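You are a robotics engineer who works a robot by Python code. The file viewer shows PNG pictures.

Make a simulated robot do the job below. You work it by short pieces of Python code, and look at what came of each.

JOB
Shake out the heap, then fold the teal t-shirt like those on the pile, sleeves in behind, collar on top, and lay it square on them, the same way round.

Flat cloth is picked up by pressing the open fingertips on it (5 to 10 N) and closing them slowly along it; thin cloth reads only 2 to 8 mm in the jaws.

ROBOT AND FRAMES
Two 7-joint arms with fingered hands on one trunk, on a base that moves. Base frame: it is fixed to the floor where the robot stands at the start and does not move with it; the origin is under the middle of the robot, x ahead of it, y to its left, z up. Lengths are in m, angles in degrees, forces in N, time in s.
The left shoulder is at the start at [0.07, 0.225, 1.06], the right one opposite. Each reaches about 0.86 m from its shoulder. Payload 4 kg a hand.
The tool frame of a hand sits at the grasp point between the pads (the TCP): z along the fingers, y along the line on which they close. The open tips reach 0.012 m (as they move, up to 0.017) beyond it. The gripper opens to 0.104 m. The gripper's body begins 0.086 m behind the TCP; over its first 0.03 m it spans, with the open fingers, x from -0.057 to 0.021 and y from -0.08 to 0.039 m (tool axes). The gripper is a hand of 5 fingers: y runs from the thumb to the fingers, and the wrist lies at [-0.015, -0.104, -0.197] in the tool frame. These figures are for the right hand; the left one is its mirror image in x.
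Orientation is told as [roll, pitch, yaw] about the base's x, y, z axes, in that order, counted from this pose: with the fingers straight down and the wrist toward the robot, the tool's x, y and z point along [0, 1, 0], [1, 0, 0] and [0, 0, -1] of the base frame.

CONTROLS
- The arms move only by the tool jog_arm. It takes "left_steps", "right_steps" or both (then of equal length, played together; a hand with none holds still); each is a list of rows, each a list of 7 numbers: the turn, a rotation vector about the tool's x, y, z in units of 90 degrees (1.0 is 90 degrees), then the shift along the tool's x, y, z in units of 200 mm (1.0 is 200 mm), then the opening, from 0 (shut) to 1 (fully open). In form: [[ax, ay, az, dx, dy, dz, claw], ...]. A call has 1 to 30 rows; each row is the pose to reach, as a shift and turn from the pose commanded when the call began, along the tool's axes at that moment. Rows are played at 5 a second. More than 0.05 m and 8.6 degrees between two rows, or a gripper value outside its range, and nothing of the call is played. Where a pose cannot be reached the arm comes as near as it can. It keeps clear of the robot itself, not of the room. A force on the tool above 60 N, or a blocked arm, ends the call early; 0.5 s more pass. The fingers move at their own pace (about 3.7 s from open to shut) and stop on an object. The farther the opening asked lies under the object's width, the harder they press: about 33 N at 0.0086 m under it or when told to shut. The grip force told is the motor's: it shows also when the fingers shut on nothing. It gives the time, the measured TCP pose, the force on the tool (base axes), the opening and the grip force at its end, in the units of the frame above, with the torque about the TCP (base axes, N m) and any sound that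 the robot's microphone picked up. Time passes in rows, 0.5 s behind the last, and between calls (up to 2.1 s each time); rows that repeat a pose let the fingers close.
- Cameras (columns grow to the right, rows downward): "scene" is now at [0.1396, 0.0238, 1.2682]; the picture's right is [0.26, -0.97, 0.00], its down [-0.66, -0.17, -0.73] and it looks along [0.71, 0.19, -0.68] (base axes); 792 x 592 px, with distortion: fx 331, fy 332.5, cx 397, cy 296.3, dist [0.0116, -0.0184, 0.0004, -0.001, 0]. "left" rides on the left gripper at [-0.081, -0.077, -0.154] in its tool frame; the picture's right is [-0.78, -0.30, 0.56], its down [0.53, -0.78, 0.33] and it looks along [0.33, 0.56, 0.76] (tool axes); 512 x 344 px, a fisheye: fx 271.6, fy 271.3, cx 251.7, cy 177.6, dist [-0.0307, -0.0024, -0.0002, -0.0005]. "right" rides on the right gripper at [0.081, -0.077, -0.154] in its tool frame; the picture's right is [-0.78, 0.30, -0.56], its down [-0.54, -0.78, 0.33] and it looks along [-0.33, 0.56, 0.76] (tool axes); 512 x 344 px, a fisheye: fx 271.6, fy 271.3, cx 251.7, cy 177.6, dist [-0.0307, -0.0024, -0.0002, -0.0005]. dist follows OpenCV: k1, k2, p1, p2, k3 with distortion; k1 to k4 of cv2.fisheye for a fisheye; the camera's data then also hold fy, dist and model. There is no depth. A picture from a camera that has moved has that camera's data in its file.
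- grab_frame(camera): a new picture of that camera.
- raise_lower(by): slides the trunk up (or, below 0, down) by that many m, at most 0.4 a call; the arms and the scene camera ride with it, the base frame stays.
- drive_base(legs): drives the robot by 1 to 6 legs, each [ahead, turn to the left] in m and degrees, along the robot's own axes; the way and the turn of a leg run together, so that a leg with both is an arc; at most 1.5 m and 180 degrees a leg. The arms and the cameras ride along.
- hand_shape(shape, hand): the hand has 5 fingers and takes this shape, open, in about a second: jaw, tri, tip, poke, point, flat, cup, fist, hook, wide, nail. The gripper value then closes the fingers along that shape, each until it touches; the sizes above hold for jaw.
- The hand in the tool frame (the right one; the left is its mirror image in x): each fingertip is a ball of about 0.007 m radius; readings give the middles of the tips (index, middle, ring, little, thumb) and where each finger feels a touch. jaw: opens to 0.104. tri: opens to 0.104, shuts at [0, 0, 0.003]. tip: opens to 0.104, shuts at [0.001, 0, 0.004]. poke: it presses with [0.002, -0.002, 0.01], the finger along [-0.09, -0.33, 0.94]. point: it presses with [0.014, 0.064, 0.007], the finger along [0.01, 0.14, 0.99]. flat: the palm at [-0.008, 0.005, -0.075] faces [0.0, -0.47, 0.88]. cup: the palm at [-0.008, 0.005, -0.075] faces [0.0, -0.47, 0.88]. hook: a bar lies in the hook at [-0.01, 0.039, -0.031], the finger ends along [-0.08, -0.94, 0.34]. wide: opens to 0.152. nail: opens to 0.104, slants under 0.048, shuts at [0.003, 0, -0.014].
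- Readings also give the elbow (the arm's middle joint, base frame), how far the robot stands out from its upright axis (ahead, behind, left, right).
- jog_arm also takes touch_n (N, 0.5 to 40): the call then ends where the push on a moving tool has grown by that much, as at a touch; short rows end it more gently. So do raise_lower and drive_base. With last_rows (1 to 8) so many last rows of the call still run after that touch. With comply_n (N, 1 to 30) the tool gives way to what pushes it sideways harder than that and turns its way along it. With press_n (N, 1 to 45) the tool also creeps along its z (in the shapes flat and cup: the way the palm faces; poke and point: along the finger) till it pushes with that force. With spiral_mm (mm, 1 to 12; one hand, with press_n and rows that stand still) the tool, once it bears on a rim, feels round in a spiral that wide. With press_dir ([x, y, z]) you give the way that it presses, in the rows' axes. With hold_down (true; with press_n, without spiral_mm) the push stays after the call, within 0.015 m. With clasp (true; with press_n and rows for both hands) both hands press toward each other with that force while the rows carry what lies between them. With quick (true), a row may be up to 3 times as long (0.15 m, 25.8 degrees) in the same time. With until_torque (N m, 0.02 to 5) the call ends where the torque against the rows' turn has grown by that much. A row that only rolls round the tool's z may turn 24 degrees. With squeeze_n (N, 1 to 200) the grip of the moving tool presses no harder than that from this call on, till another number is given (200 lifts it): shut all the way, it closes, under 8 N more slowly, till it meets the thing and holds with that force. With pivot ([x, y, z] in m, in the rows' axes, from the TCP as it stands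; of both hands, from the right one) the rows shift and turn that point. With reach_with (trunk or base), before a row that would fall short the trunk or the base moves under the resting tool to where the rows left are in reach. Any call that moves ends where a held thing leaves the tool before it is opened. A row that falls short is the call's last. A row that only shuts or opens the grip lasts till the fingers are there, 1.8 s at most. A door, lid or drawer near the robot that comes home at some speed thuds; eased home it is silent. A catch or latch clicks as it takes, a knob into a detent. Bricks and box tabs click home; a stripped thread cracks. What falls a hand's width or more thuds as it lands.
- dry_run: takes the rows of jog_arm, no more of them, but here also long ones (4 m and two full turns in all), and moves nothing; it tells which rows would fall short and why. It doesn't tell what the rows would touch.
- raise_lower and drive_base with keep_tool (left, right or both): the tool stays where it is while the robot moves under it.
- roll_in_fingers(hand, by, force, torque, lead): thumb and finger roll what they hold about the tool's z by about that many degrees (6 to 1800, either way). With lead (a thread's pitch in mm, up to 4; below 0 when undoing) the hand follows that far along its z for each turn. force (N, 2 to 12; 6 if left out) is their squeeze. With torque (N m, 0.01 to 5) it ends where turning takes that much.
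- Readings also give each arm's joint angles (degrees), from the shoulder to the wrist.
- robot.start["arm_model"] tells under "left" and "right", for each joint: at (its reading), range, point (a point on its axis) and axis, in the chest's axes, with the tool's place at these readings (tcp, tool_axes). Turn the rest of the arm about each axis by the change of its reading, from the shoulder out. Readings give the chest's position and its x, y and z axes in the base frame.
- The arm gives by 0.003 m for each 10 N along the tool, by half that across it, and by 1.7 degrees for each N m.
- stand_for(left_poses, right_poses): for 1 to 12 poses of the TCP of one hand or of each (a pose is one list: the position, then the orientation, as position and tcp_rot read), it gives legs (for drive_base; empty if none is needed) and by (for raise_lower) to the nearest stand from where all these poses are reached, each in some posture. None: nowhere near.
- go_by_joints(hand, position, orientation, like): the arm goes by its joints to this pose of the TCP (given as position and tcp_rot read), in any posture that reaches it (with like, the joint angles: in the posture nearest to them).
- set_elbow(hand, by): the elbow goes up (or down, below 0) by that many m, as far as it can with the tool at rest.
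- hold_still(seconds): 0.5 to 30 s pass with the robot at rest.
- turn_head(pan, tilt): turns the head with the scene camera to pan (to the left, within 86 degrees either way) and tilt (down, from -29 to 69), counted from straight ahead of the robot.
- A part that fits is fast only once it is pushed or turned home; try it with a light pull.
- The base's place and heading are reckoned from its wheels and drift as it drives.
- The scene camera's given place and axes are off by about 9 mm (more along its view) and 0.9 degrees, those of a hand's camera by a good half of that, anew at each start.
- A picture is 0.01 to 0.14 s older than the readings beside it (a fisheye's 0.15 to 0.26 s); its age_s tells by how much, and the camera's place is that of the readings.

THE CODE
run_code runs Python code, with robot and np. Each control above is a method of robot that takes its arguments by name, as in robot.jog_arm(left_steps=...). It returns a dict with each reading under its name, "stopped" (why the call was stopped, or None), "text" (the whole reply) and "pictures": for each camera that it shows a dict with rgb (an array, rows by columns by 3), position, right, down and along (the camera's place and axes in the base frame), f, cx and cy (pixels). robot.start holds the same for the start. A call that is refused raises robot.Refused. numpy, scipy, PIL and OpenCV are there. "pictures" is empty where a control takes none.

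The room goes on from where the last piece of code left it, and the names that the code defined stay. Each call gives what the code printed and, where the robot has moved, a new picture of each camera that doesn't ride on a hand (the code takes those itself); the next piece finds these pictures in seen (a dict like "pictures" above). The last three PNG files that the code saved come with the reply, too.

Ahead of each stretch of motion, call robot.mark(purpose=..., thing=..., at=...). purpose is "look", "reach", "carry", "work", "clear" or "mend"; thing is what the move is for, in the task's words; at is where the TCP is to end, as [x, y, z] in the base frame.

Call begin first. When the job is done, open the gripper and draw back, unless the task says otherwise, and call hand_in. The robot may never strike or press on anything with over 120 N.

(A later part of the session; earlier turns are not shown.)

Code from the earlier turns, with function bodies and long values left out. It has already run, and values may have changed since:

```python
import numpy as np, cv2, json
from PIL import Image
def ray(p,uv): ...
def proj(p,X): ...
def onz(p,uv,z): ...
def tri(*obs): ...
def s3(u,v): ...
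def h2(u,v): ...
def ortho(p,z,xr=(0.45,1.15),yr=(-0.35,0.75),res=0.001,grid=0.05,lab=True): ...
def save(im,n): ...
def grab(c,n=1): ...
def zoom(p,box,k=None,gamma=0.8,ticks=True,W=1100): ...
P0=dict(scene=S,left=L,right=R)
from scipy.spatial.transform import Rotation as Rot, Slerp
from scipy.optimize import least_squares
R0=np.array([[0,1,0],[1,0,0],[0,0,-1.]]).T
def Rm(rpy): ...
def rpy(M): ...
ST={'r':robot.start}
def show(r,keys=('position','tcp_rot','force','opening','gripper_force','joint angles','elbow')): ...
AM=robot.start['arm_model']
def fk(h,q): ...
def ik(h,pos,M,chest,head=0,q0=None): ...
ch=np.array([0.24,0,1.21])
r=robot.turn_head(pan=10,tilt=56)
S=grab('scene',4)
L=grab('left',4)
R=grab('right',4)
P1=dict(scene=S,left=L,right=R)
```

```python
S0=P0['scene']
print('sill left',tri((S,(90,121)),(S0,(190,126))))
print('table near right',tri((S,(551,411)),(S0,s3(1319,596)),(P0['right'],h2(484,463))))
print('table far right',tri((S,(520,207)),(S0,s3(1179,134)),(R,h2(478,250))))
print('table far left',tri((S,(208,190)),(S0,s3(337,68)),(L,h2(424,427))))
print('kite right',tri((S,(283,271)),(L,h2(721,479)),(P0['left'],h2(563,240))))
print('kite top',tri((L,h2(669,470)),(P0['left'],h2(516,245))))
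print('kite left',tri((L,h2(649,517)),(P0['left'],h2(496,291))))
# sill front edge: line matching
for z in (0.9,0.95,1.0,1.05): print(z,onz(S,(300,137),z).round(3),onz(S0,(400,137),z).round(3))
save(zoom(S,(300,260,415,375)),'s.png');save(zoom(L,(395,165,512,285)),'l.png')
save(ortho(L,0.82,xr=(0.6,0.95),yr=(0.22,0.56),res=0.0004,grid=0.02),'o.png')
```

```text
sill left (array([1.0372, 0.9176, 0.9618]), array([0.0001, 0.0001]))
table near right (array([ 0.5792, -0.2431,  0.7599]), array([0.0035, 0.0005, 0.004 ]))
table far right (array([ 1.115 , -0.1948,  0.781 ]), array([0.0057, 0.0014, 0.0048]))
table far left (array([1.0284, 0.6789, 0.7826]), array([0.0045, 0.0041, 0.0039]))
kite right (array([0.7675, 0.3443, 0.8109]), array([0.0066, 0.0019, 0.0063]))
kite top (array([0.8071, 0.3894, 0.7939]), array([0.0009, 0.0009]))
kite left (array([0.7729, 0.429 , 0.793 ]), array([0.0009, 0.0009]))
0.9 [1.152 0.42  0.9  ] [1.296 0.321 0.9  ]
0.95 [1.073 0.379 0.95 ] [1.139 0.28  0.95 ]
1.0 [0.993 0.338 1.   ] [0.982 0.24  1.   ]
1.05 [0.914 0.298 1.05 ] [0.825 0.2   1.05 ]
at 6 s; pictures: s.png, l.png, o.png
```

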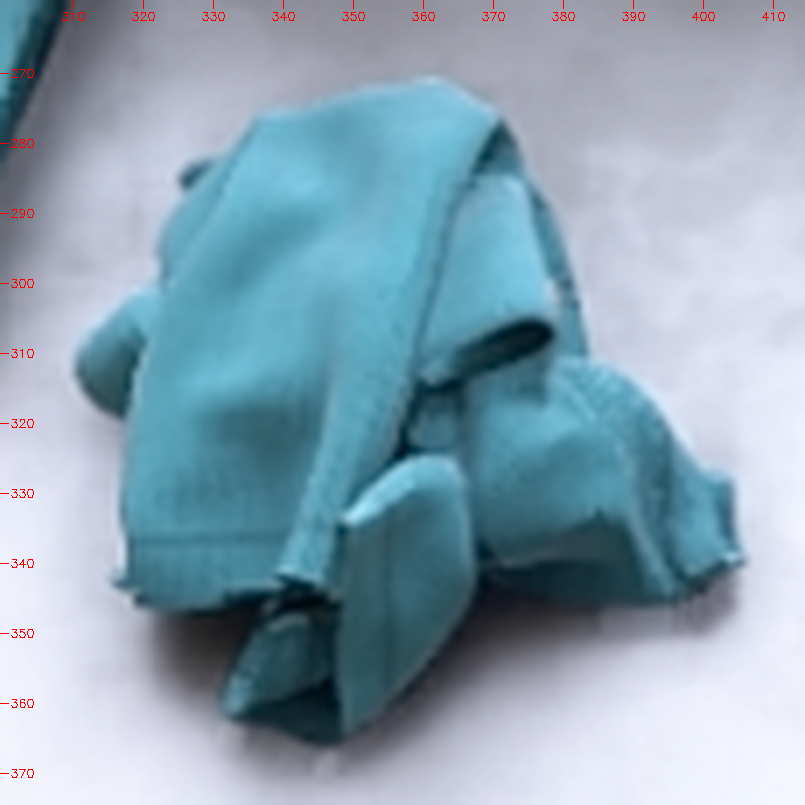

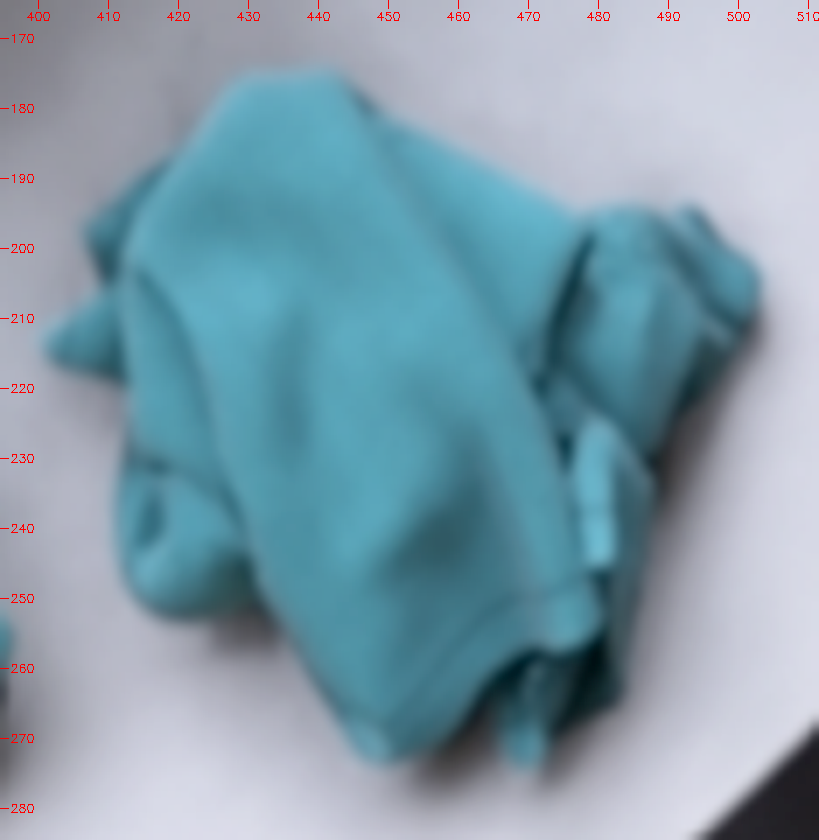

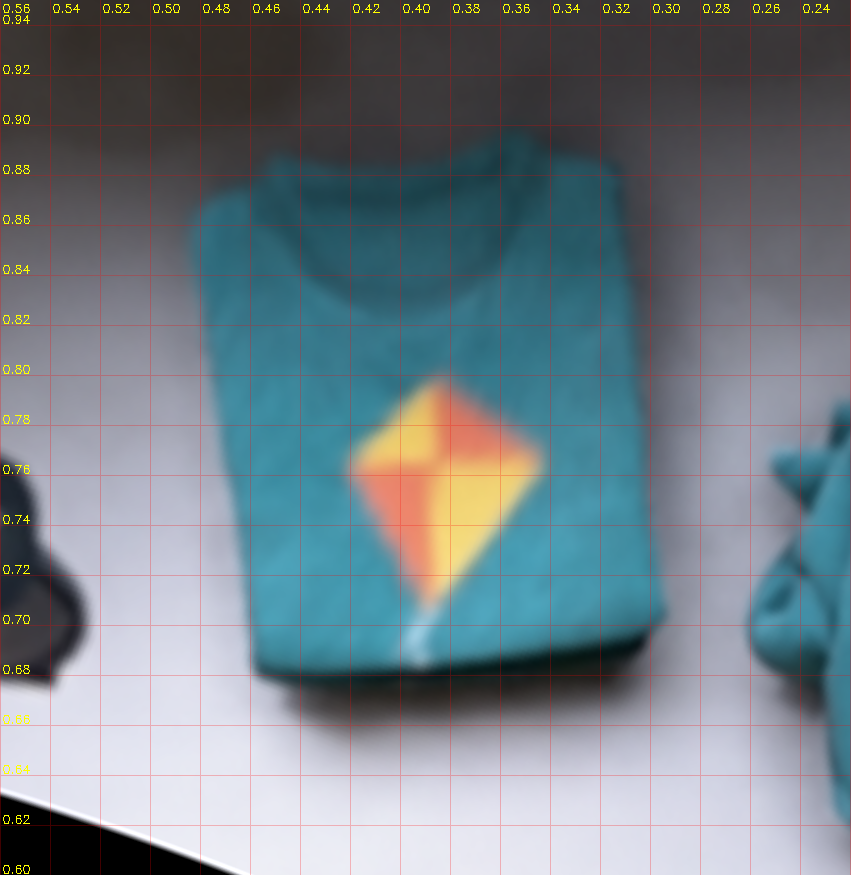

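```python
from scipy.interpolate import PchipInterpolator
OP={'left':1.0,'right':1.0}
def cur(h):
    r=ST['r']; return np.array(r[h+'_position'],float),Rm(r[h+'_tcp_rot'])
def dense(h,wps,N=400):
    # wps: list of (pos, rpy or matrix or None, opening or None)
    p,M=cur(h); ps=[p];Ms=[M];os_=[OP[h]]
    for w in wps:
        ps.append(ps[-1] if w[0] is None else np.array(w[0],float))
        o=w[1] if len(w)>1 else None
        Ms.append(Ms[-1] if o is None else (np.array(o) if np.ndim(o)==2 else Rm(o)))
        c=w[2] if len(w)>2 else None
        os_.append(os_[-1] if c is None else c)
    return np.array(ps),Ms,np.array(os_)
def plan(left=None,right=None,step=0.035,ang=7.0,n=None,ease=True,smooth=True,minseg=0.3):
    W={h:dense(h,w) for h,w in (('left',left),('right',right)) if w}
    K=len(next(iter(W.values()))[0])
    seg=np.zeros(K-1)
    for h,(ps,Ms,os_) in W.items():
        assert len(ps)==K
        for i in range(K-1):
            a=np.degrees(np.linalg.norm(Rot.from_matrix(Ms[i].T@Ms[i+1]).as_rotvec()))
            seg[i]=max(seg[i],np.linalg.norm(ps[i+1]-ps[i])/step,a/ang,minseg)
    T=np.r_[0,np.cumsum(seg)]
    N=n or int(np.ceil(T[-1]*(1.25 if ease else 1)))
    while True:
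        u=np.arange(1,N+1)/N
        if ease: u=0.65*u+0.35*(0.5-0.5*np.cos(np.pi*u))
        t=np.clip(u*T[-1],0,T[-1]); out={}; ok=True
        for h,(ps,Ms,os_) in W.items():
            pp=PchipInterpolator(T,ps)(t) if smooth and K>2 else np.array([np.interp(t,T,ps[:,j]) for j in range(3)]).T
            MM=Slerp(T,Rot.from_matrix(np.array(Ms)))(t).as_matrix()
            oo=np.interp(t,T,os_)
            out[h]=(pp,MM,oo)
            dp=np.linalg.norm(np.diff(np.vstack([ps[0],pp]),axis=0),axis=1).max()
            Ma=np.concatenate([[Ms[0]],MM]); da=max(np.degrees(np.linalg.norm(Rot.from_matrix(Ma[i].T@Ma[i+1]).as_rotvec())) for i in range(N))
            if dp>0.0485 or da>8.4: ok=False
        if ok: return out
        N+=1
def rows(h,pp,MM,oo):
    p,M=cur(h)
    return [[*(np.degrees(Rot.from_matrix(M.T@B).as_rotvec())/90).tolist(),*(M.T@(q-p)/0.2).tolist(),float(np.clip(o,0,1))] for q,B,o in zip(pp,MM,oo)]
def play(out,quiet=False,**kw):
    N=len(next(iter(out.values()))[0]); k=int(np.ceil(N/30)); m=int(np.ceil(N/k))
    for i in range(0,N,m):
        a={h+'_steps':rows(h,*[x[i:i+m] for x in v]) for h,v in out.items()}
        r=robot.jog_arm(**a,**kw); ST['r']=r
        for h,v in out.items(): OP[h]=float(v[2][i:i+m][-1])
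        if r['stopped']: break
    if not quiet: show(r)
    return r
def dry(out):
    N=len(next(iter(out.values()))[0]); idx=np.unique(np.linspace(0,N-1,min(N,30)).round().astype(int))
    r=robot.dry_run(**{h+'_steps':rows(h,*[x[idx] for x in v]) for h,v in out.items()})
    print('dry',N,'rows:',r['text'][:700]); return r
def go(left=None,right=None,step=0.035,ang=7.0,n=None,ease=True,smooth=True,quiet=False,**kw):
    return play(plan(left,right,step,ang,n,ease,smooth),quiet=quiet,**kw)
print('hem left tip',tri((S,(315.5,343)),(L,(449,272)),(S0,(362,296))))
print('hem pleat',tri((S,(340,342)),(L,(476,256)),(S0,(386,290))))
print('sleeve top',tri((S,(349,334)),(L,(480,245)),(S0,(394,283))))
pl=plan(left=[((0.64,0.235,0.90),(0,0,0),0.6)]); dry(pl)
robot.mark(purpose='reach',thing='hem of the teal t-shirt',at=[0.64,0.235,0.90])
r=play(pl); print(r['text'])
L=grab('left',4); save(zoom(L,(150,120,450,344),3),'l.png')
```

```text
hem left tip (array([0.6202, 0.2236, 0.7975]), array([0.0035, 0.0064, 0.0055]))
hem pleat (array([0.6175, 0.169 , 0.8285]), array([0.0022, 0.0058, 0.0055]))
sleeve top (array([0.6309, 0.1552, 0.839 ]), array([0.0025, 0.005 , 0.0062]))
dry 12 rows: every row is in reach
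left fingertips at the last pose, as now bent (base frame): [[0.698, 0.229, 0.897], [0.699, 0.246, 0.896], [0.7, 0.263, 0.9], [0.697, 0.278, 0.919], [0.581, 0.235, 0.898]]
t 8.6 stopped: None base [0.2378, -0.0022, 0.3] chest [0.2354, 0.0006, 1.2094]
  left position=[0.6396, 0.2343, 0.8997] tcp_rot=[0.0, 0.0, 0.4] force=[-0.4, 0.1, 0.8] opening=0.0614 gripper_force=0.1 joint angles=[32.6, 66.9, -55.3, 139.9, 28.1, -77.7, 69.0] elbow=[0.39, 0.523, 1.094]
  right position=[0.7291, -0.1545, 1.1029] tcp_rot=[0.1, 0.0, 0.2] force=[0.9, 0.0, -0.7] opening=0.1036 gripper_force=0.0 joint angles=[86.9, 47.6, -68.0, 124.2, 63.3, -96.7, 69.9] elbow=[0.543, -0.454, 1.204]
time: 8.6
left_position: [0.6396, 0.2343, 0.8997]
left_tcp_rot: [0.0, 0.0, 0.4]
left_force: [-0.4, 0.1, 0.8]
left_ft_torque: [0.15, 0.24, 0.13]
left_opening: 0.0614
left_gripper_force: 0.1
left_shape: jaw
left_fingertips: [[-0.0066, 0.0384, 0.0036], [0.0105, 0.0377, 0.0042], [0.0278, 0.0392, 0.0004], [0.0427, 0.0379, -0.0108], [0.0, -0.0376, 0.0024]]
left_joint angles: [32.6, 66.9, -55.3, 139.9, 28.1, -77.7, 69.0]
left_elbow: [0.39, 0.523, 1.094]
right_position: [0.7291, -0.1545, 1.1029]
right_tcp_rot: [0.1, 0.0, 0.2]
right_force: [0.9, 0.0, -0.7]
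right_ft_torque: [0.09, -0.13, 0.05]
right_opening: 0.1036
right_gripper_force: 0.0
right_shape: jaw
right_fingertips: [[0.0058, 0.058, 0.0024], [-0.0108, 0.0591, 0.0035], [-0.0283, 0.0588, -0.0007], [-0.0425, 0.0568, -0.019], [-0.0003, -0.0589, 0.0022]]
right_joint angles: [86.9, 47.6, -68.0, 124.2, 63.3, -96.7, 69.9]
right_elbow: [0.543, -0.454, 1.204]
left joints allow a turn about the tool's z of: [250.0, -40.0]
trunk travel left (down, up): [-0.705, 0.235]
robot x, y, heading: [0.2378, -0.0022, 0.3]
stands out: [0.57, 0.27, 0.59, 0.53]
chest position: [0.2354, 0.0006, 1.2094]
chest axes: [[1.0, 0.0042, -0.0001], [-0.0042, 1.0, 0.0], [0.0001, 0.0, 1.0]]
head pan, tilt: [9.9, 56.0]
at 9 s; pictures: scene, l.png
```

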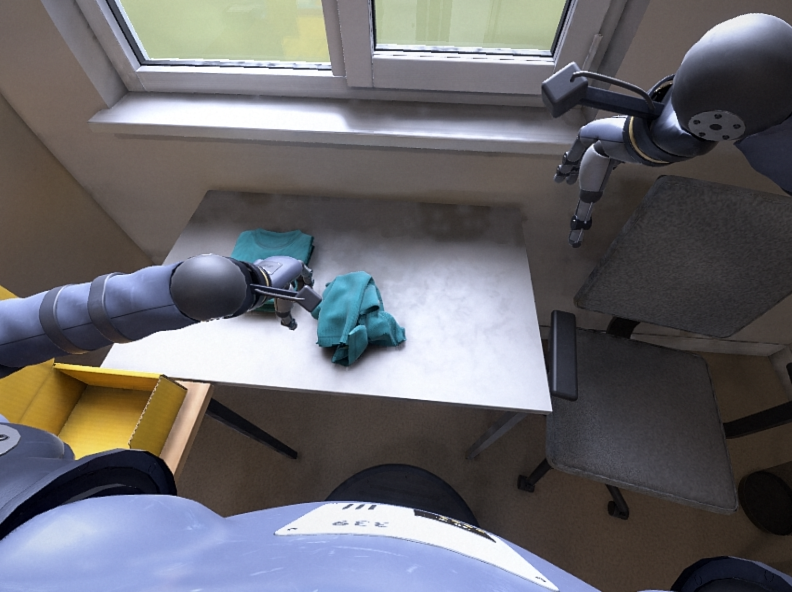

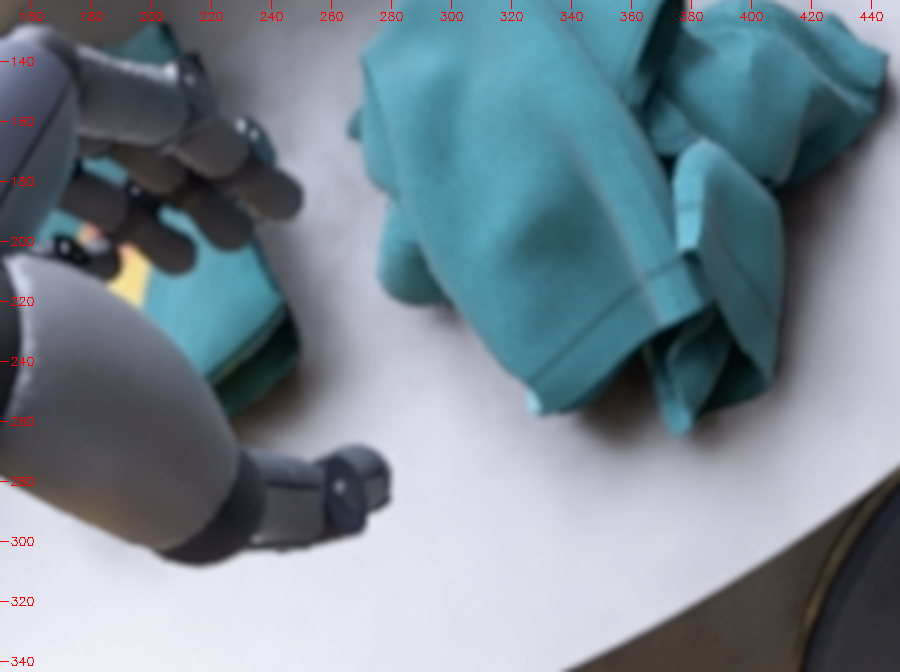

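```python
L2=grab('left',8); save(zoom(L2,(300,150,430,280),8,gamma=0.6),'l.png')
L1=P1['left']; L0=P0['left']
print('hem left tip',tri((L2,(328,256)),(L1,(449,272)),(L0,(381,143))), tri((L2,(328,256)),(S,(315.5,343))))
print('near tip',tri((L2,(376,263)),(L1,(470,274)),(L0,(411,147))), tri((L2,(376,263)),(S,(332,361.5))))
print('pleat',tri((L2,(370,228)),(L1,(474,256.5)),(L0,(408,116))), tri((L2,(370,228)),(S,(340,342))))
```

```text
hem left tip (array([0.6209, 0.2196, 0.7878]), array([0.0015, 0.0034, 0.0023])) (array([0.6125, 0.2148, 0.8231]), array([0.003, 0.003]))
near tip (array([0.5917, 0.1803, 0.7737]), array([0.0015, 0.0029, 0.0021])) (array([0.5885, 0.1796, 0.8052]), array([0.0017, 0.0017]))
pleat (array([0.6186, 0.1657, 0.8154]), array([0.0026, 0.0019, 0.002 ])) (array([0.6121, 0.1663, 0.8446]), array([0., 0.]))
at 9 s; pictures: l.png
```

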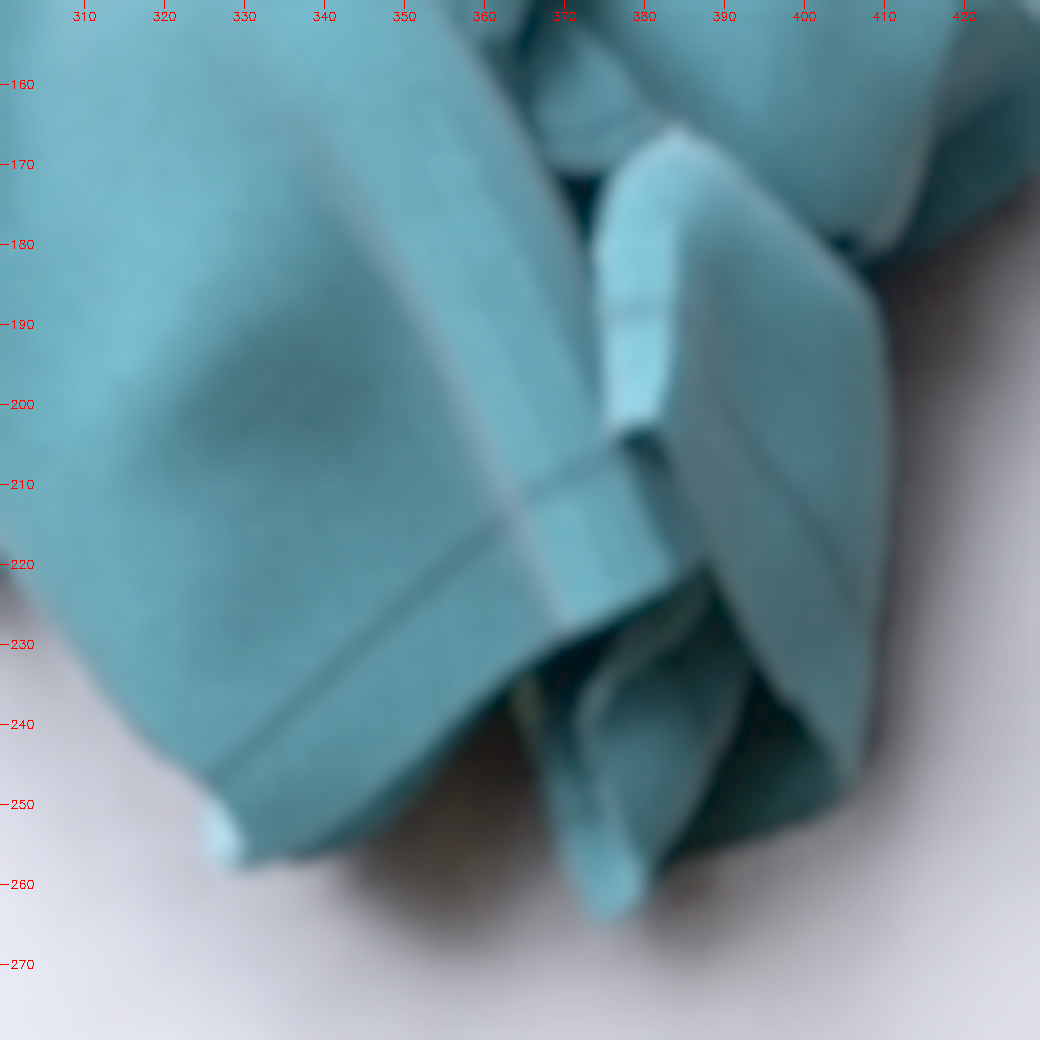

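```python
S2=grab('scene',4); r2=ST['r']
def tips(r,h):
    return np.array(r[h+'_position'])+np.array(r[h+'_fingertips'])@Rm(r[h+'_tcp_rot']).T
r1=dict(robot.start); r1.update({'left_position':[0.7337, 0.3629, 1.1721],'left_tcp_rot':[0.0, 0.1, 0.3],'right_position':[0.7292, -0.1544, 1.1029],'right_tcp_rot':[0.1, 0.0, 0.2]})
r0=robot.start
def tile(p,uv,half=14,k=9,marks=(),lab=''):
    u,v=int(round(uv[0])),int(round(uv[1]))
    im=np.pad(p['rgb'],((50,50),(50,50),(0,0)))[v+50-half:v+50+half+1,u+50-half:u+50+half+1]
    n=(2*half+1)*k
    im=np.array(Image.fromarray(im).resize((n,n),Image.BICUBIC)).astype(float)
    im=(255*((im-im.min())/(im.max()-im.min()+1))**0.8).astype(np.uint8).copy()
    for d in range(-half+half%5,half+1,5):
        c=int((d+half+.5)*k); cv2.line(im,(c,0),(c,6),(255,0,0),1); cv2.line(im,(0,c),(6,c),(255,0,0),1)
    for m in marks:
        c=(int((m[0]-u+half+.5)*k),int((m[1]-v+half+.5)*k)); cv2.drawMarker(im,c,(255,0,0),cv2.MARKER_CROSS,10,1)
    cv2.putText(im,f'{lab} {u},{v}',(10,n-6),cv2.FONT_HERSHEY_SIMPLEX,0.45,(0,255,0),1)
    return im
def mosaic(ts,nc=5):
    while len(ts)%nc: ts.append(np.zeros_like(ts[0]))
    return np.vstack([np.hstack(ts[i:i+nc]) for i in range(0,len(ts),nc)])
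S1=P1['scene'];R0c=P0['right'];R1c=P1['right']
T=[]
items=[('S0',S0,r0,'left',4),('S0',S0,r0,'left',0),('S0',S0,r0,'right',4),('S1',S1,r1,'left',4),('S1',S1,r1,'left',0),('S1',S1,r1,'right',4),('S2',S2,r2,'left',4),('L0',L0,r0,'left',4),('L0',L0,r0,'left',0),('L2',L2,r2,'left',4),('L2',L2,r2,'left',0),('R0',R0c,r0,'right',4),('R0',R0c,r0,'right',0)]
for n,p,r,h,i in items:
    uv=proj(p,tips(r,h)[i])[0]; d=np.linalg.norm(tips(r,h)[i]-p['position'])
    T.append(tile(p,uv,half=19,k=7,marks=[uv],lab=f'{n}{h[0]}{i}')); print(n,h,i,uv.round(1),'rad px',round(0.007/d*p['f'],1))
save(mosaic(T),'m.png')
```

```text
S0 left 4 [212.5 240.8] rad px 4.5
S0 left 0 [263.8 202.4] rad px 3.9
S0 right 4 [609.8 357.4] rad px 4.9
S1 left 4 [156.4 146.7] rad px 4.5
S1 left 0 [208.7  99.9] rad px 3.9
S1 right 4 [580.3 246.5] rad px 5.0
S2 left 4 [295.7 327. ] rad px 3.9
L0 left 4 [280.  306.3] rad px 10.7
L0 left 0 [237.3 162.7] rad px 8.6
L2 left 4 [270.  276.8] rad px 10.5
L2 left 0 [245.5 181.3] rad px 9.1
R0 right 4 [221.9 306.9] rad px 10.7
R0 right 0 [265.3 162.6] rad px 8.6
at 9 s; pictures: m.png
```

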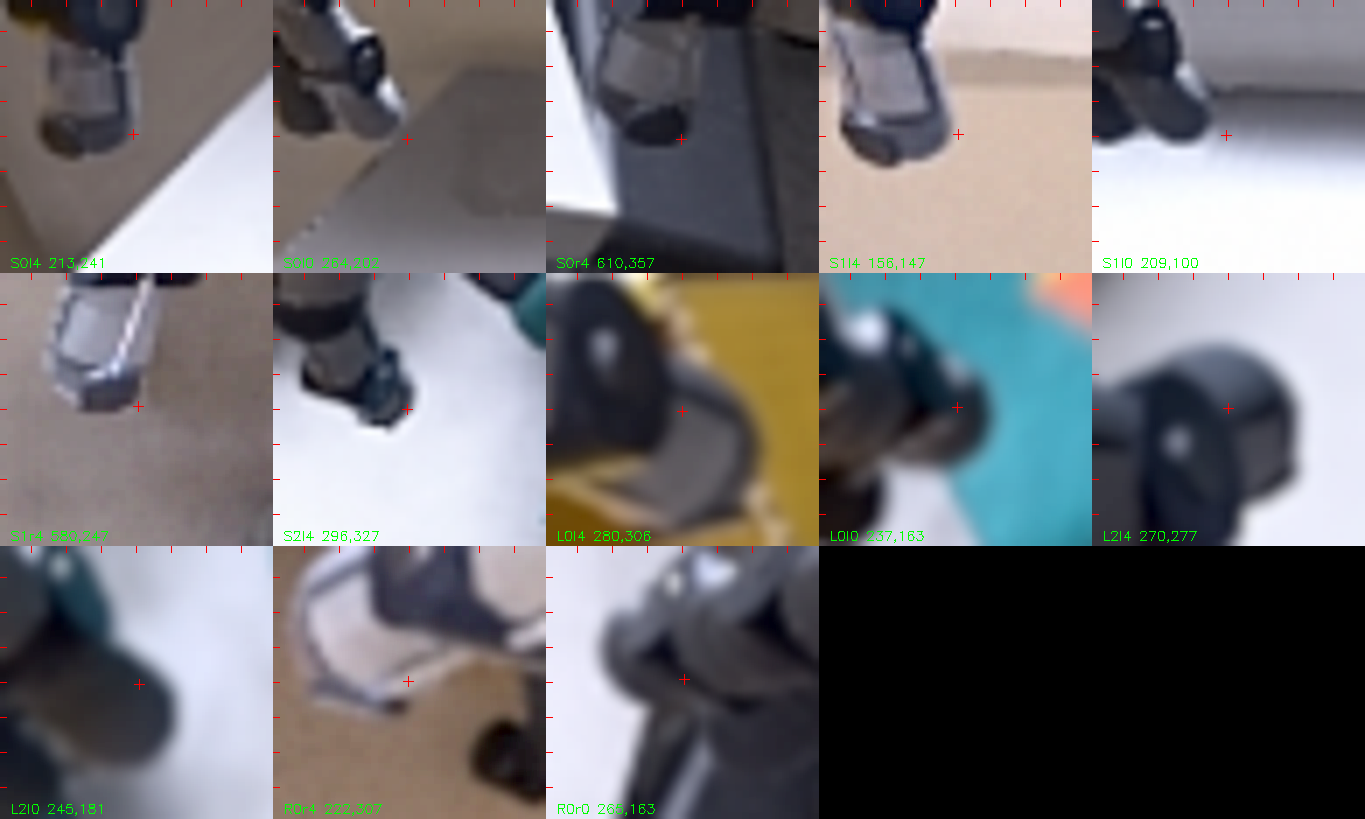

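```python
PIC=dict(S0=S0,S1=S1,S2=S2,L0=L0,L1=L1,L2=L2,R0=R0c,R1=R1c)
LM={'nr':dict(S0=s3(1319,596),S1=(551,411),R0=h2(484,463)),
 'fr':dict(S0=s3(1179,134),S1=(520,207),R0=h2(588,97),R1=h2(478,250),L1=h2(888,50)),
 'fl':dict(S0=s3(337,68),S1=(208,190),L1=h2(424,427)),
 'kr':dict(S0=s3(526,220),S1=(283,271),L0=h2(563,240),L1=h2(721,479)),
 'kl':dict(S0=s3(430,210),S1=(248,270),L0=h2(496,291),L1=h2(649,517)),
 'wood':dict(S0=s3(300,464),S1=(213,385),L0=h2(636,532)),
 'hl':dict(S0=(362,296),S1=(315.5,343),L0=(381,143),L1=(449,272),L2=(328,256),R0=(29,41)),
 'hn':dict(S0=(376,313),S1=(332,361.5),L0=(411,147),L1=(470,274),L2=(376,263),R0=(30,67))}
T=[tile(PIC[n],uv,half=9,k=10,marks=[uv],lab=k+n) for k,d in LM.items() for n,uv in d.items()]
save(mosaic(T,7),'m.png')
```

```text
at 9 s; pictures: m.png
```

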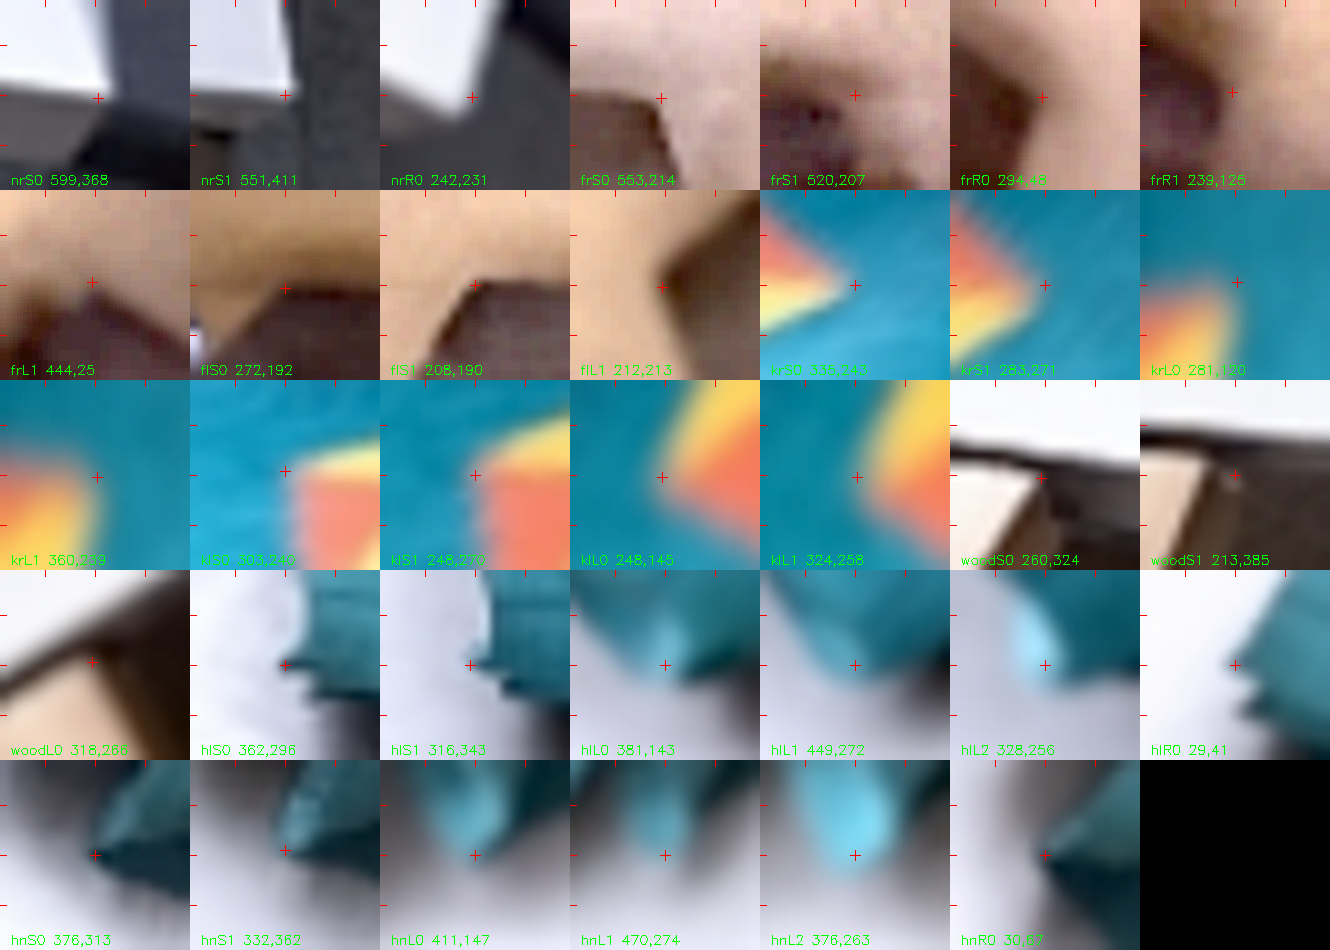

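```python
LM={'nr':dict(S0=(601,368.2),S1=(552.3,411.3),R0=(240.5,233.7)),
 'fr':dict(S0=(552.3,214.8),R0=(293.3,48.5),R1=(237.5,124.5),L1=(443.7,25.3)),
 'fl':dict(S0=(271.8,192.3),S1=(207.8,189.7),L1=(211.3,212.3)),
 'kr':dict(S0=(334.8,243),S1=(282.6,271),L0=(280.5,120),L1=(359.7,238)),
 'kl':dict(S0=(303.3,239.7),S1=(247.8,269.5),L0=(247.5,145.5),L1=(324,258.3)),
 'wood':dict(S0=(259.5,323.7),S1=(210.3,383.2),L0=(317.7,265.8)),
 'hl':dict(S0=(361.3,296),S1=(315.5,343),L0=(381,144),L1=(449,273),L2=(328,257),R0=(28.5,41)),
 'hn':dict(S0=(375.7,313),S1=(331.5,362),L0=(411,147.5),L1=(470,274.5),L2=(376,264.5),R0=(29.5,67))}
tipobs=[('S0',r0,'left',4,(207.1,238.9)),('S0',r0,'left',0,(259.5,198.6)),('S0',r0,'right',4,(605.6,352.9)),('S1',r1,'left',4,(149.1,146.1)),('S1',r1,'left',0,(202.9,97.1)),('S1',r1,'right',4,(575.2,242.5)),('S2',r2,'left',4,(292.6,325.4)),('L0',r0,'left',0,(234.1,163.5)),('L2',r2,'left',4,(270.5,277.4)),('L2',r2,'left',0,(241.9,184.6)),('R0',r0,'right',4,(215.6,301.6)),('R0',r0,'right',0,(261.5,158.4))]
def fix(p,c):
    q=dict(p); A=np.array([p['right'],p['down'],p['along']]).T
    U,_,Vt=np.linalg.svd(A); A=U@Vt
    q['position']=p['position']+A@c[:3]; B=A@Rot.from_rotvec(c[3:]).as_matrix()
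    q['right'],q['down'],q['along']=B.T; return q
keys=list(LM); X0=np.array([tri(*[(PIC[n],uv) for n,uv in LM[k].items()])[0] for k in keys])
def unpack(x): return {'S':x[0:6],'L':x[6:12],'R':x[12:18]},x[18:21],x[21:].reshape(-1,3)
def res(x):
    C,dr,X=unpack(x); F={n:fix(p,C[n[0]]) for n,p in PIC.items()}; e=[]
    Rz=Rot.from_euler('z',dr[2]).as_matrix()
    for k,Xi in zip(keys,X):
        for n,uv in LM[k].items():
            Y=Xi if n[1]!='0' else Rz@Xi+[dr[0],dr[1],0]
            e+=list((proj(F[n],Y)[0]-uv)/0.8)
    for n,r,h,i,uv in tipobs: e+=list((proj(F[n],tips(r,h)[i])[0]-uv)/(1.2 if n[0]=='S' else 2))
    e+=list(C['S'][:3]/[.006,.006,.009])+list(C['S'][3:]/np.radians(.7))
    for c in 'LR': e+=list(C[c][:3]/.004)+list(C[c][3:]/np.radians(.5))
    e+=list(dr/[.004,.004,np.radians(.4)])
    e+=[(X[0,2]-X[1,2])/.001,(X[0,2]-X[2,2])/.001,((X[0]-X[1])@(X[2]-X[1]))/.002]
    return np.array(e)
s=least_squares(res,np.r_[np.zeros(21),X0.ravel()]); C,dr,X=unpack(s.x)
print(s.cost,len(s.fun)); print({k:(v[:3].round(4),np.degrees(v[3:]).round(2)) for k,v in C.items()},dr)
for k,x in zip(keys,X): print(k,x.round(4))
print(np.linalg.norm(X[0]-X[1]),np.linalg.norm(X[2]-X[1]))
CAL={'scene':C['S'],'left':C['L'],'right':C['R']}
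def G(c,n=3):
    p=grab(c,n); q=fix(p,CAL[c]); q['raw']=p; return q
```

```text
20.346016316147605 114
{'S': (array([0.0061, 0.0002, 0.0003]), array([-0.52, -0.01,  0.4 ])), 'L': (array([0.0022, 0.0002, 0.0034]), array([ 0.28, -0.42,  0.55])), 'R': (array([ 0.0042,  0.0022, -0.0048]), array([ 0.  , -0.32, -0.53]))} [-0.00329337  0.00154479 -0.0030791 ]
nr [ 0.5734 -0.2477  0.7615]
fr [ 1.1261 -0.2013  0.7615]
fl [1.0517 0.6929 0.7615]
kr [0.777  0.3477 0.7974]
kl [0.7756 0.4321 0.7936]
wood [0.5144 0.4096 0.7617]
hl [0.6235 0.2238 0.7835]
hn [0.5944 0.1842 0.7706]
0.5546132571363711 0.8972834389442339
at 9 s; pictures: none, as the robot has not moved
```

```python
ZT=0.762
robot.mark(purpose='reach',thing='hem corner of the teal t-shirt',at=[0.63,0.214,0.775])
go(left=[((0.631,0.216,0.84),(0,0,0),0.52),((0.63,0.214,0.80),(0,0,0),0.5)],quiet=True)
r=go(left=[((0.63,0.214,0.765),None,0.5)],step=0.006,ease=False,touch_n=6)
print(r['text'][:900])
L=G('left'); save(zoom(L,(150,120,450,344),3),'l.png')
```

```text
t 11.8 stopped: stopped in row 6 (left hand): the force on the tool changed by as much as was asked; the commanded pose now lies on the row's line, as far along as the tool got base [0.2378, -0.0022, 0.3] chest [0.2349, 0.0004, 1.2093]
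  left position=[0.6307, 0.2137, 0.7796] tcp_rot=[-0.1, -0.3, -0.2] force=[0.0, -0.9, 2.2] opening=0.0518 gripper_force=0.0 joint angles=[20.0, 57.8, -62.6, 127.1, 6.7, -67.7, 72.9] elbow=[0.377, 0.496, 1.033]
  right position=[0.7287, -0.1547, 1.1029] tcp_rot=[0.1, 0.0, 0.2] force=[1.5, -0.3, -0.9] opening=0.1036 gripper_force=0.2 joint angles=[86.9, 47.6, -68.0, 124.2, 63.3, -96.7, 69.9] elbow=[0.543, -0.454, 1.204]
time: 11.8
left_position: [0.6307, 0.2137, 0.7796]
left_tcp_rot: [-0.1, -0.3, -0.2]
left_force: [0.0, -0.9, 2.2]
left_ft_torque: [-0.03, -0.13, 0.09]
left_opening: 0.0518
left_gripper_force: 0.0
left_shape: jaw
left_fingertips: [[-0.0058, 0.0335, 0.0038], [0.0114, 0.0329, 0.0038], [0.0269, 0.0341, 0.0002], [0.0429, 0.0345, -0.0118], [-0.0001, -0.0343, 0.0023]]
left_joint angles: [20.0, 57.8, -62.6, 127.1, 6.7, -67.7, 72.9]
left_elbow: [0.377, 0.496, 1.033]
right_position: [0.7287, -0.1547, 1.1029]
right_tcp_rot: [0.1, 0.0, 0.2]
right_force: [1.5, -0.3, -0.9]
right_ft_torque: [0.22, 0.05, 0.01]
right_opening: 0.1036
right_gripper_force: 0.2
right_shape: jaw
right_fingertips: [[0.0058, 0.058, 0.0024], [-0.0108, 0.0591, 0.0035], [-0.0283, 0.0588, -0.0007], [-0.0425, 0.0568, -0.019], [-0.0003, -0.0589, 0.0022]]
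right_joint angles: [86.9, 47.6, -68.0, 124.2, 63.3, -96.7, 69.9]
right_elbow: [0
at 12 s; pictures: scene, l.png
```

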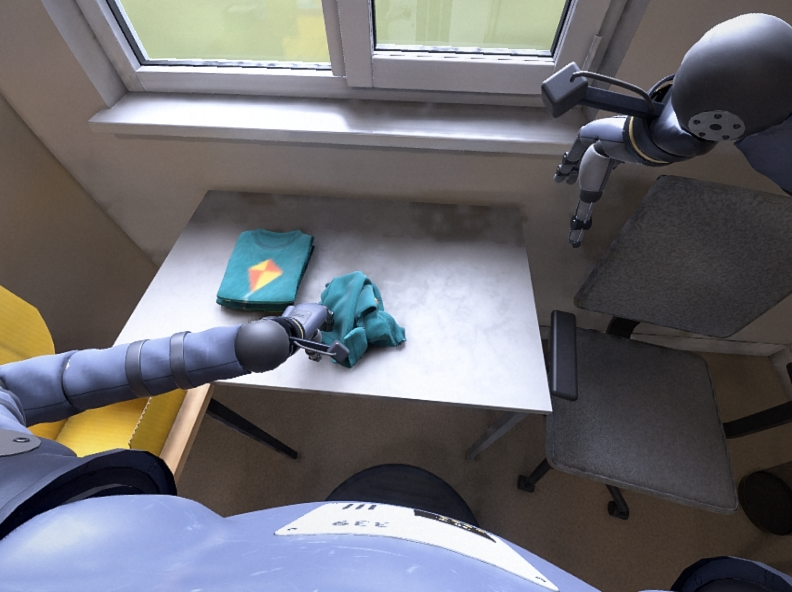

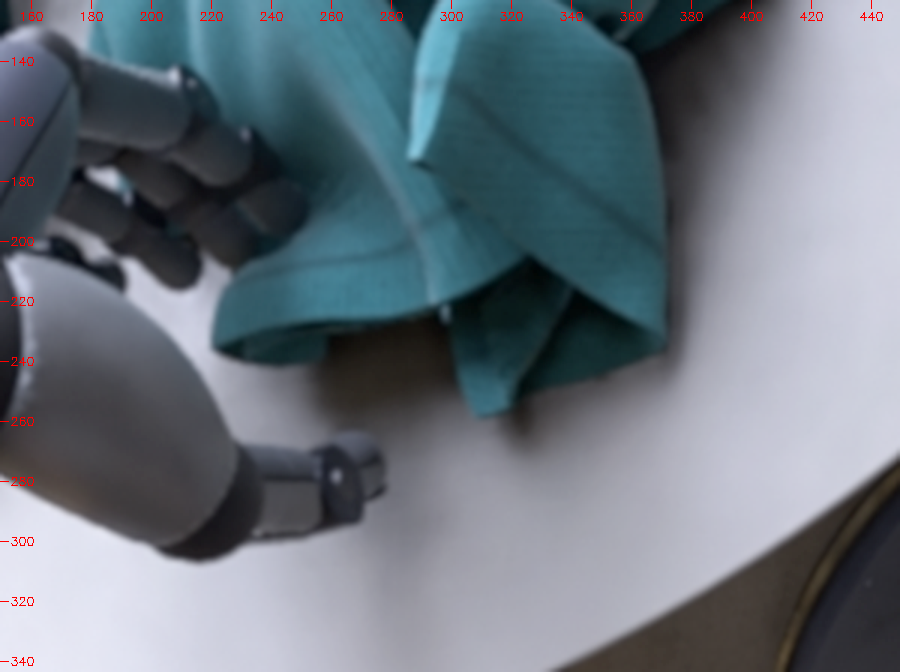

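```python
def pinch(hs,press=5,n=8,**kw):
    a={h+'_steps':[[0,0,0,0,0,0,float(OP[h]*(1-(i+1)/n))] for i in range(n)]+[[0,0,0,0,0,0,0]] for h in hs}
    if press: kw['press_n']=press
    r=robot.jog_arm(**a,**kw)
    for h in hs: OP[h]=0.
    show(r); return r
robot.mark(purpose='work',thing='hem corner of the teal t-shirt',at=[0.63,0.214,0.776])
r=pinch(['left'],5)
print([ (k,r[k]) for k in r if k.startswith('left')])
L=G('left'); save(zoom(L,(150,120,450,344),3),'l.png')
```

```text
t 15.7 stopped: None base [0.2378, -0.0022, 0.3] chest [0.2352, 0.0007, 1.2094]
  left position=[0.6307, 0.2144, 0.7782] tcp_rot=[0.0, -0.2, -0.1] force=[1.6, -0.3, 4.4] opening=0.0078 gripper_force=33.0 joint angles=[19.9, 57.7, -62.6, 126.9, 6.7, -67.7, 72.9] elbow=[0.377, 0.496, 1.033]
  right position=[0.7289, -0.1544, 1.103] tcp_rot=[0.1, 0.0, 0.2] force=[1.1, -0.5, -0.9] opening=0.1036 gripper_force=0.0 joint angles=[86.9, 47.6, -68.0, 124.2, 63.3, -96.7, 69.9] elbow=[0.543, -0.454, 1.204]
[('left_position', [0.6307, 0.2144, 0.7782]), ('left_tcp_rot', [0.0, -0.2, -0.1]), ('left_force', [1.6, -0.3, 4.4]), ('left_mean force', [0.96, -0.7, 4.24]), ('left_ft_torque', [0.09, 0.07, 0.3]), ('left_opening', 0.0078), ('left_gripper_force', 33.0), ('left_shape', 'jaw'), ('left_fingertips', [[-0.0123, 0.0131, 0.0042], [0.0115, 0.0112, 0.0024], [0.0285, 0.0064, -0.0001], [0.0425, 0.0097, -0.0119], [-0.0035, -0.0018, -0.0014]]), ('left_joint angles', [19.9, 57.7, -62.6, 126.9, 6.7, -67.7, 72.9]), ('left_elbow', [0.377, 0.496, 1.033]), ("left joints allow a turn about the tool's z of", [260.0, -60.0])]
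at 16 s; pictures: scene, l.png
```

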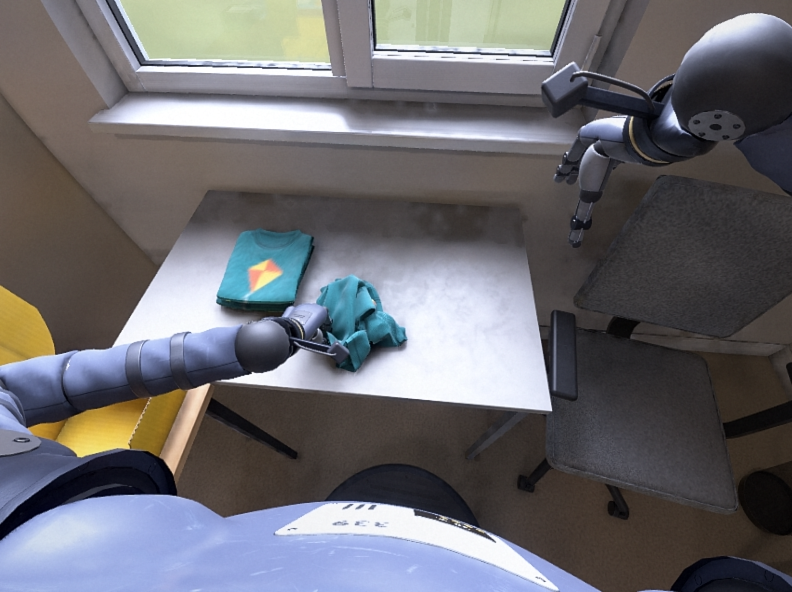

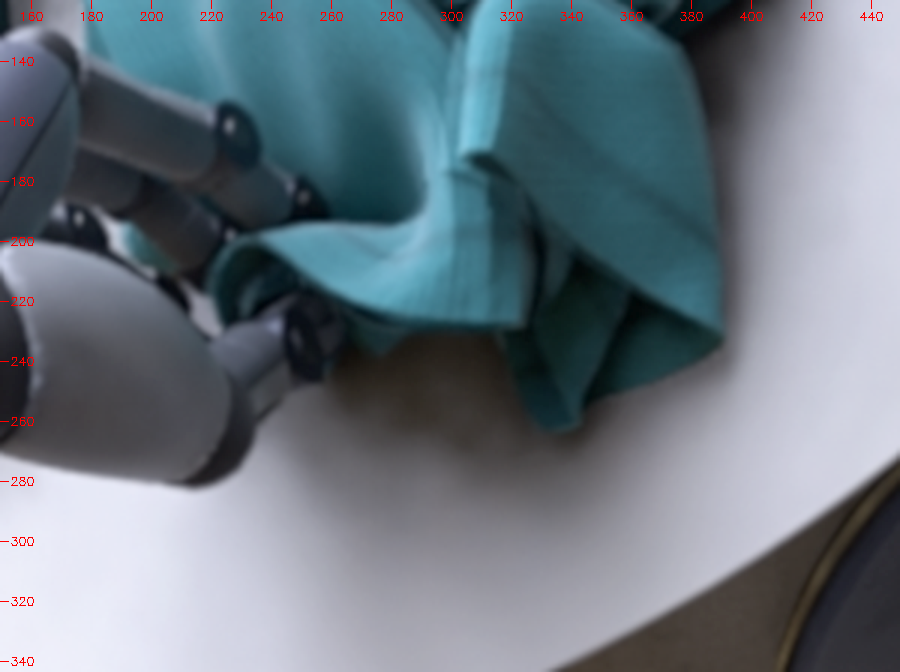

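```python
pl=plan(left=[((0.645,0.205,0.87),(0,0,0),0),((0.72,0.15,1.08),(0,-15,-15),0),((0.78,0.13,1.30),(0,-40,-30),0)],step=0.03)
dry(pl)
robot.mark(purpose='work',thing='teal t-shirt: lift it out of the heap',at=[0.78,0.13,1.30])
r=play(pl)
S=G('scene');L=G('left');R=G('right')
save(zoom(S,(200,0,560,400),2),'s.png');save(zoom(L,(0,0,512,344),2),'l.png');save(zoom(R,(0,0,512,344),2),'r.png')
```

```text
dry 23 rows: every row is in reach
left fingertips at the last pose, as now bent (base frame): [[0.789, 0.116, 1.303], [0.794, 0.134, 1.302], [0.799, 0.151, 1.302], [0.801, 0.167, 1.312], [0.779, 0.128, 1.299]]
t 21.6 stopped: None base [0.2378, -0.0022, 0.3] chest [0.2355, 0.0007, 1.2095]
  left position=[0.7815, 0.1295, 1.2979] tcp_rot=[-0.2, -39.8, -30.2] force=[-1.0, -0.7, -3.1] opening=0.0018 gripper_force=33.1 joint angles=[73.5, 44.0, -31.7, 120.5, 58.0, -72.2, 32.1] elbow=[0.543, 0.449, 1.157]
  right position=[0.7292, -0.1544, 1.1029] tcp_rot=[0.1, 0.0, 0.2] force=[0.5, -0.2, -1.0] opening=0.1036 gripper_force=0.2 joint angles=[86.9, 47.6, -68.0, 124.2, 63.3, -96.6, 69.9] elbow=[0.543, -0.454, 1.204]
at 24 s; pictures: scene, s.png, l.png, r.png
```

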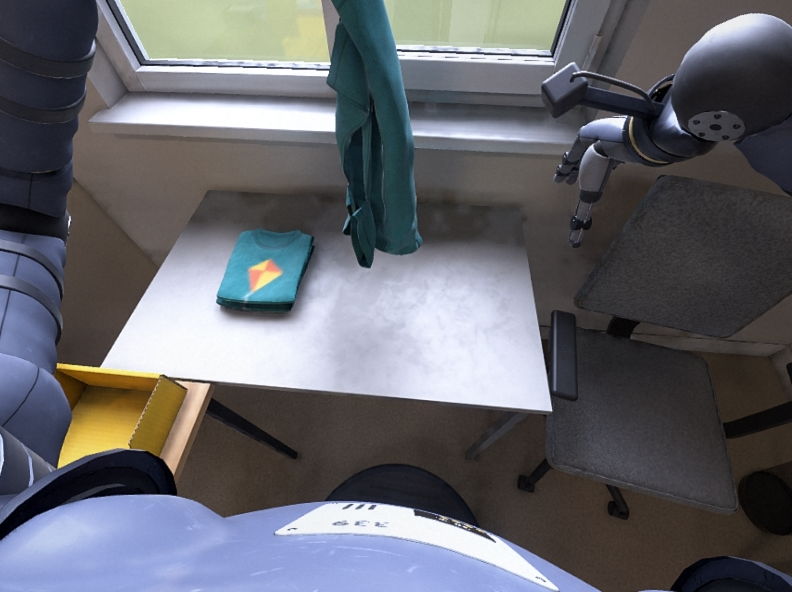

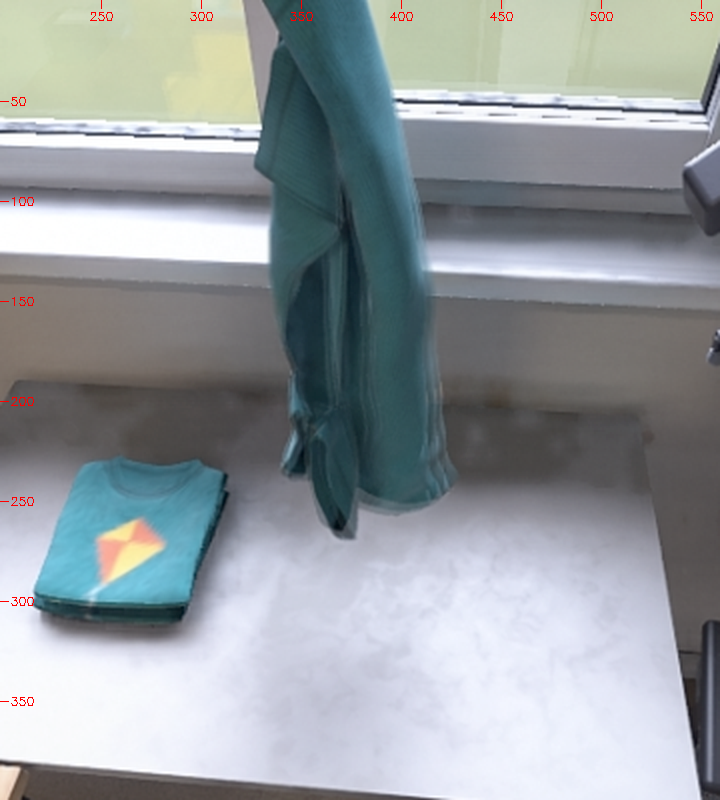

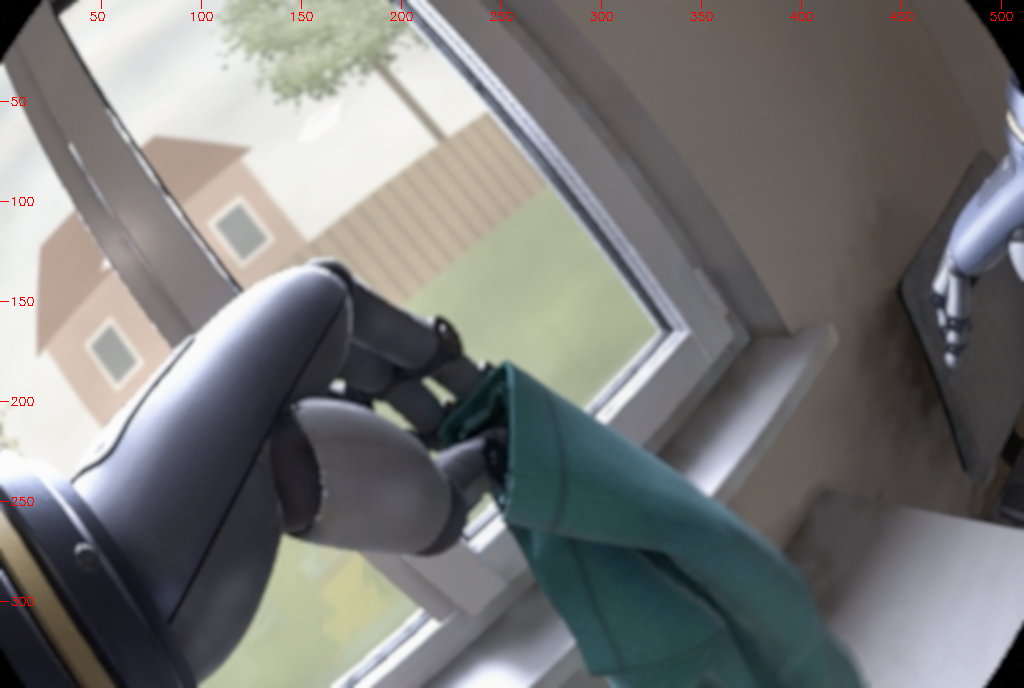

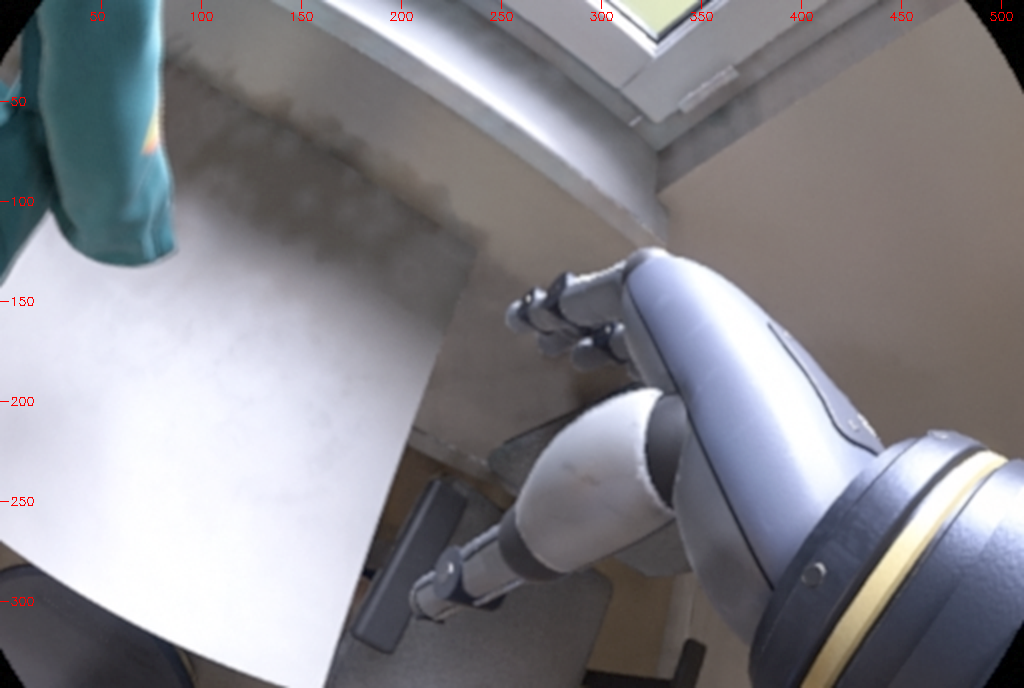

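```python
S=G('scene',6);L=G('left',6);R=G('right',4)
Sa,La,Ra=S,L,R
save(zoom(S,(300,0,450,150),7,gamma=0.55),'s.png');save(zoom(S,(300,130,450,280),7,gamma=0.55),'s2.png');save(zoom(L,(200,160,450,344),4,gamma=0.55),'l.png')
```

```text
at 25 s; pictures: s.png, s2.png, l.png
```

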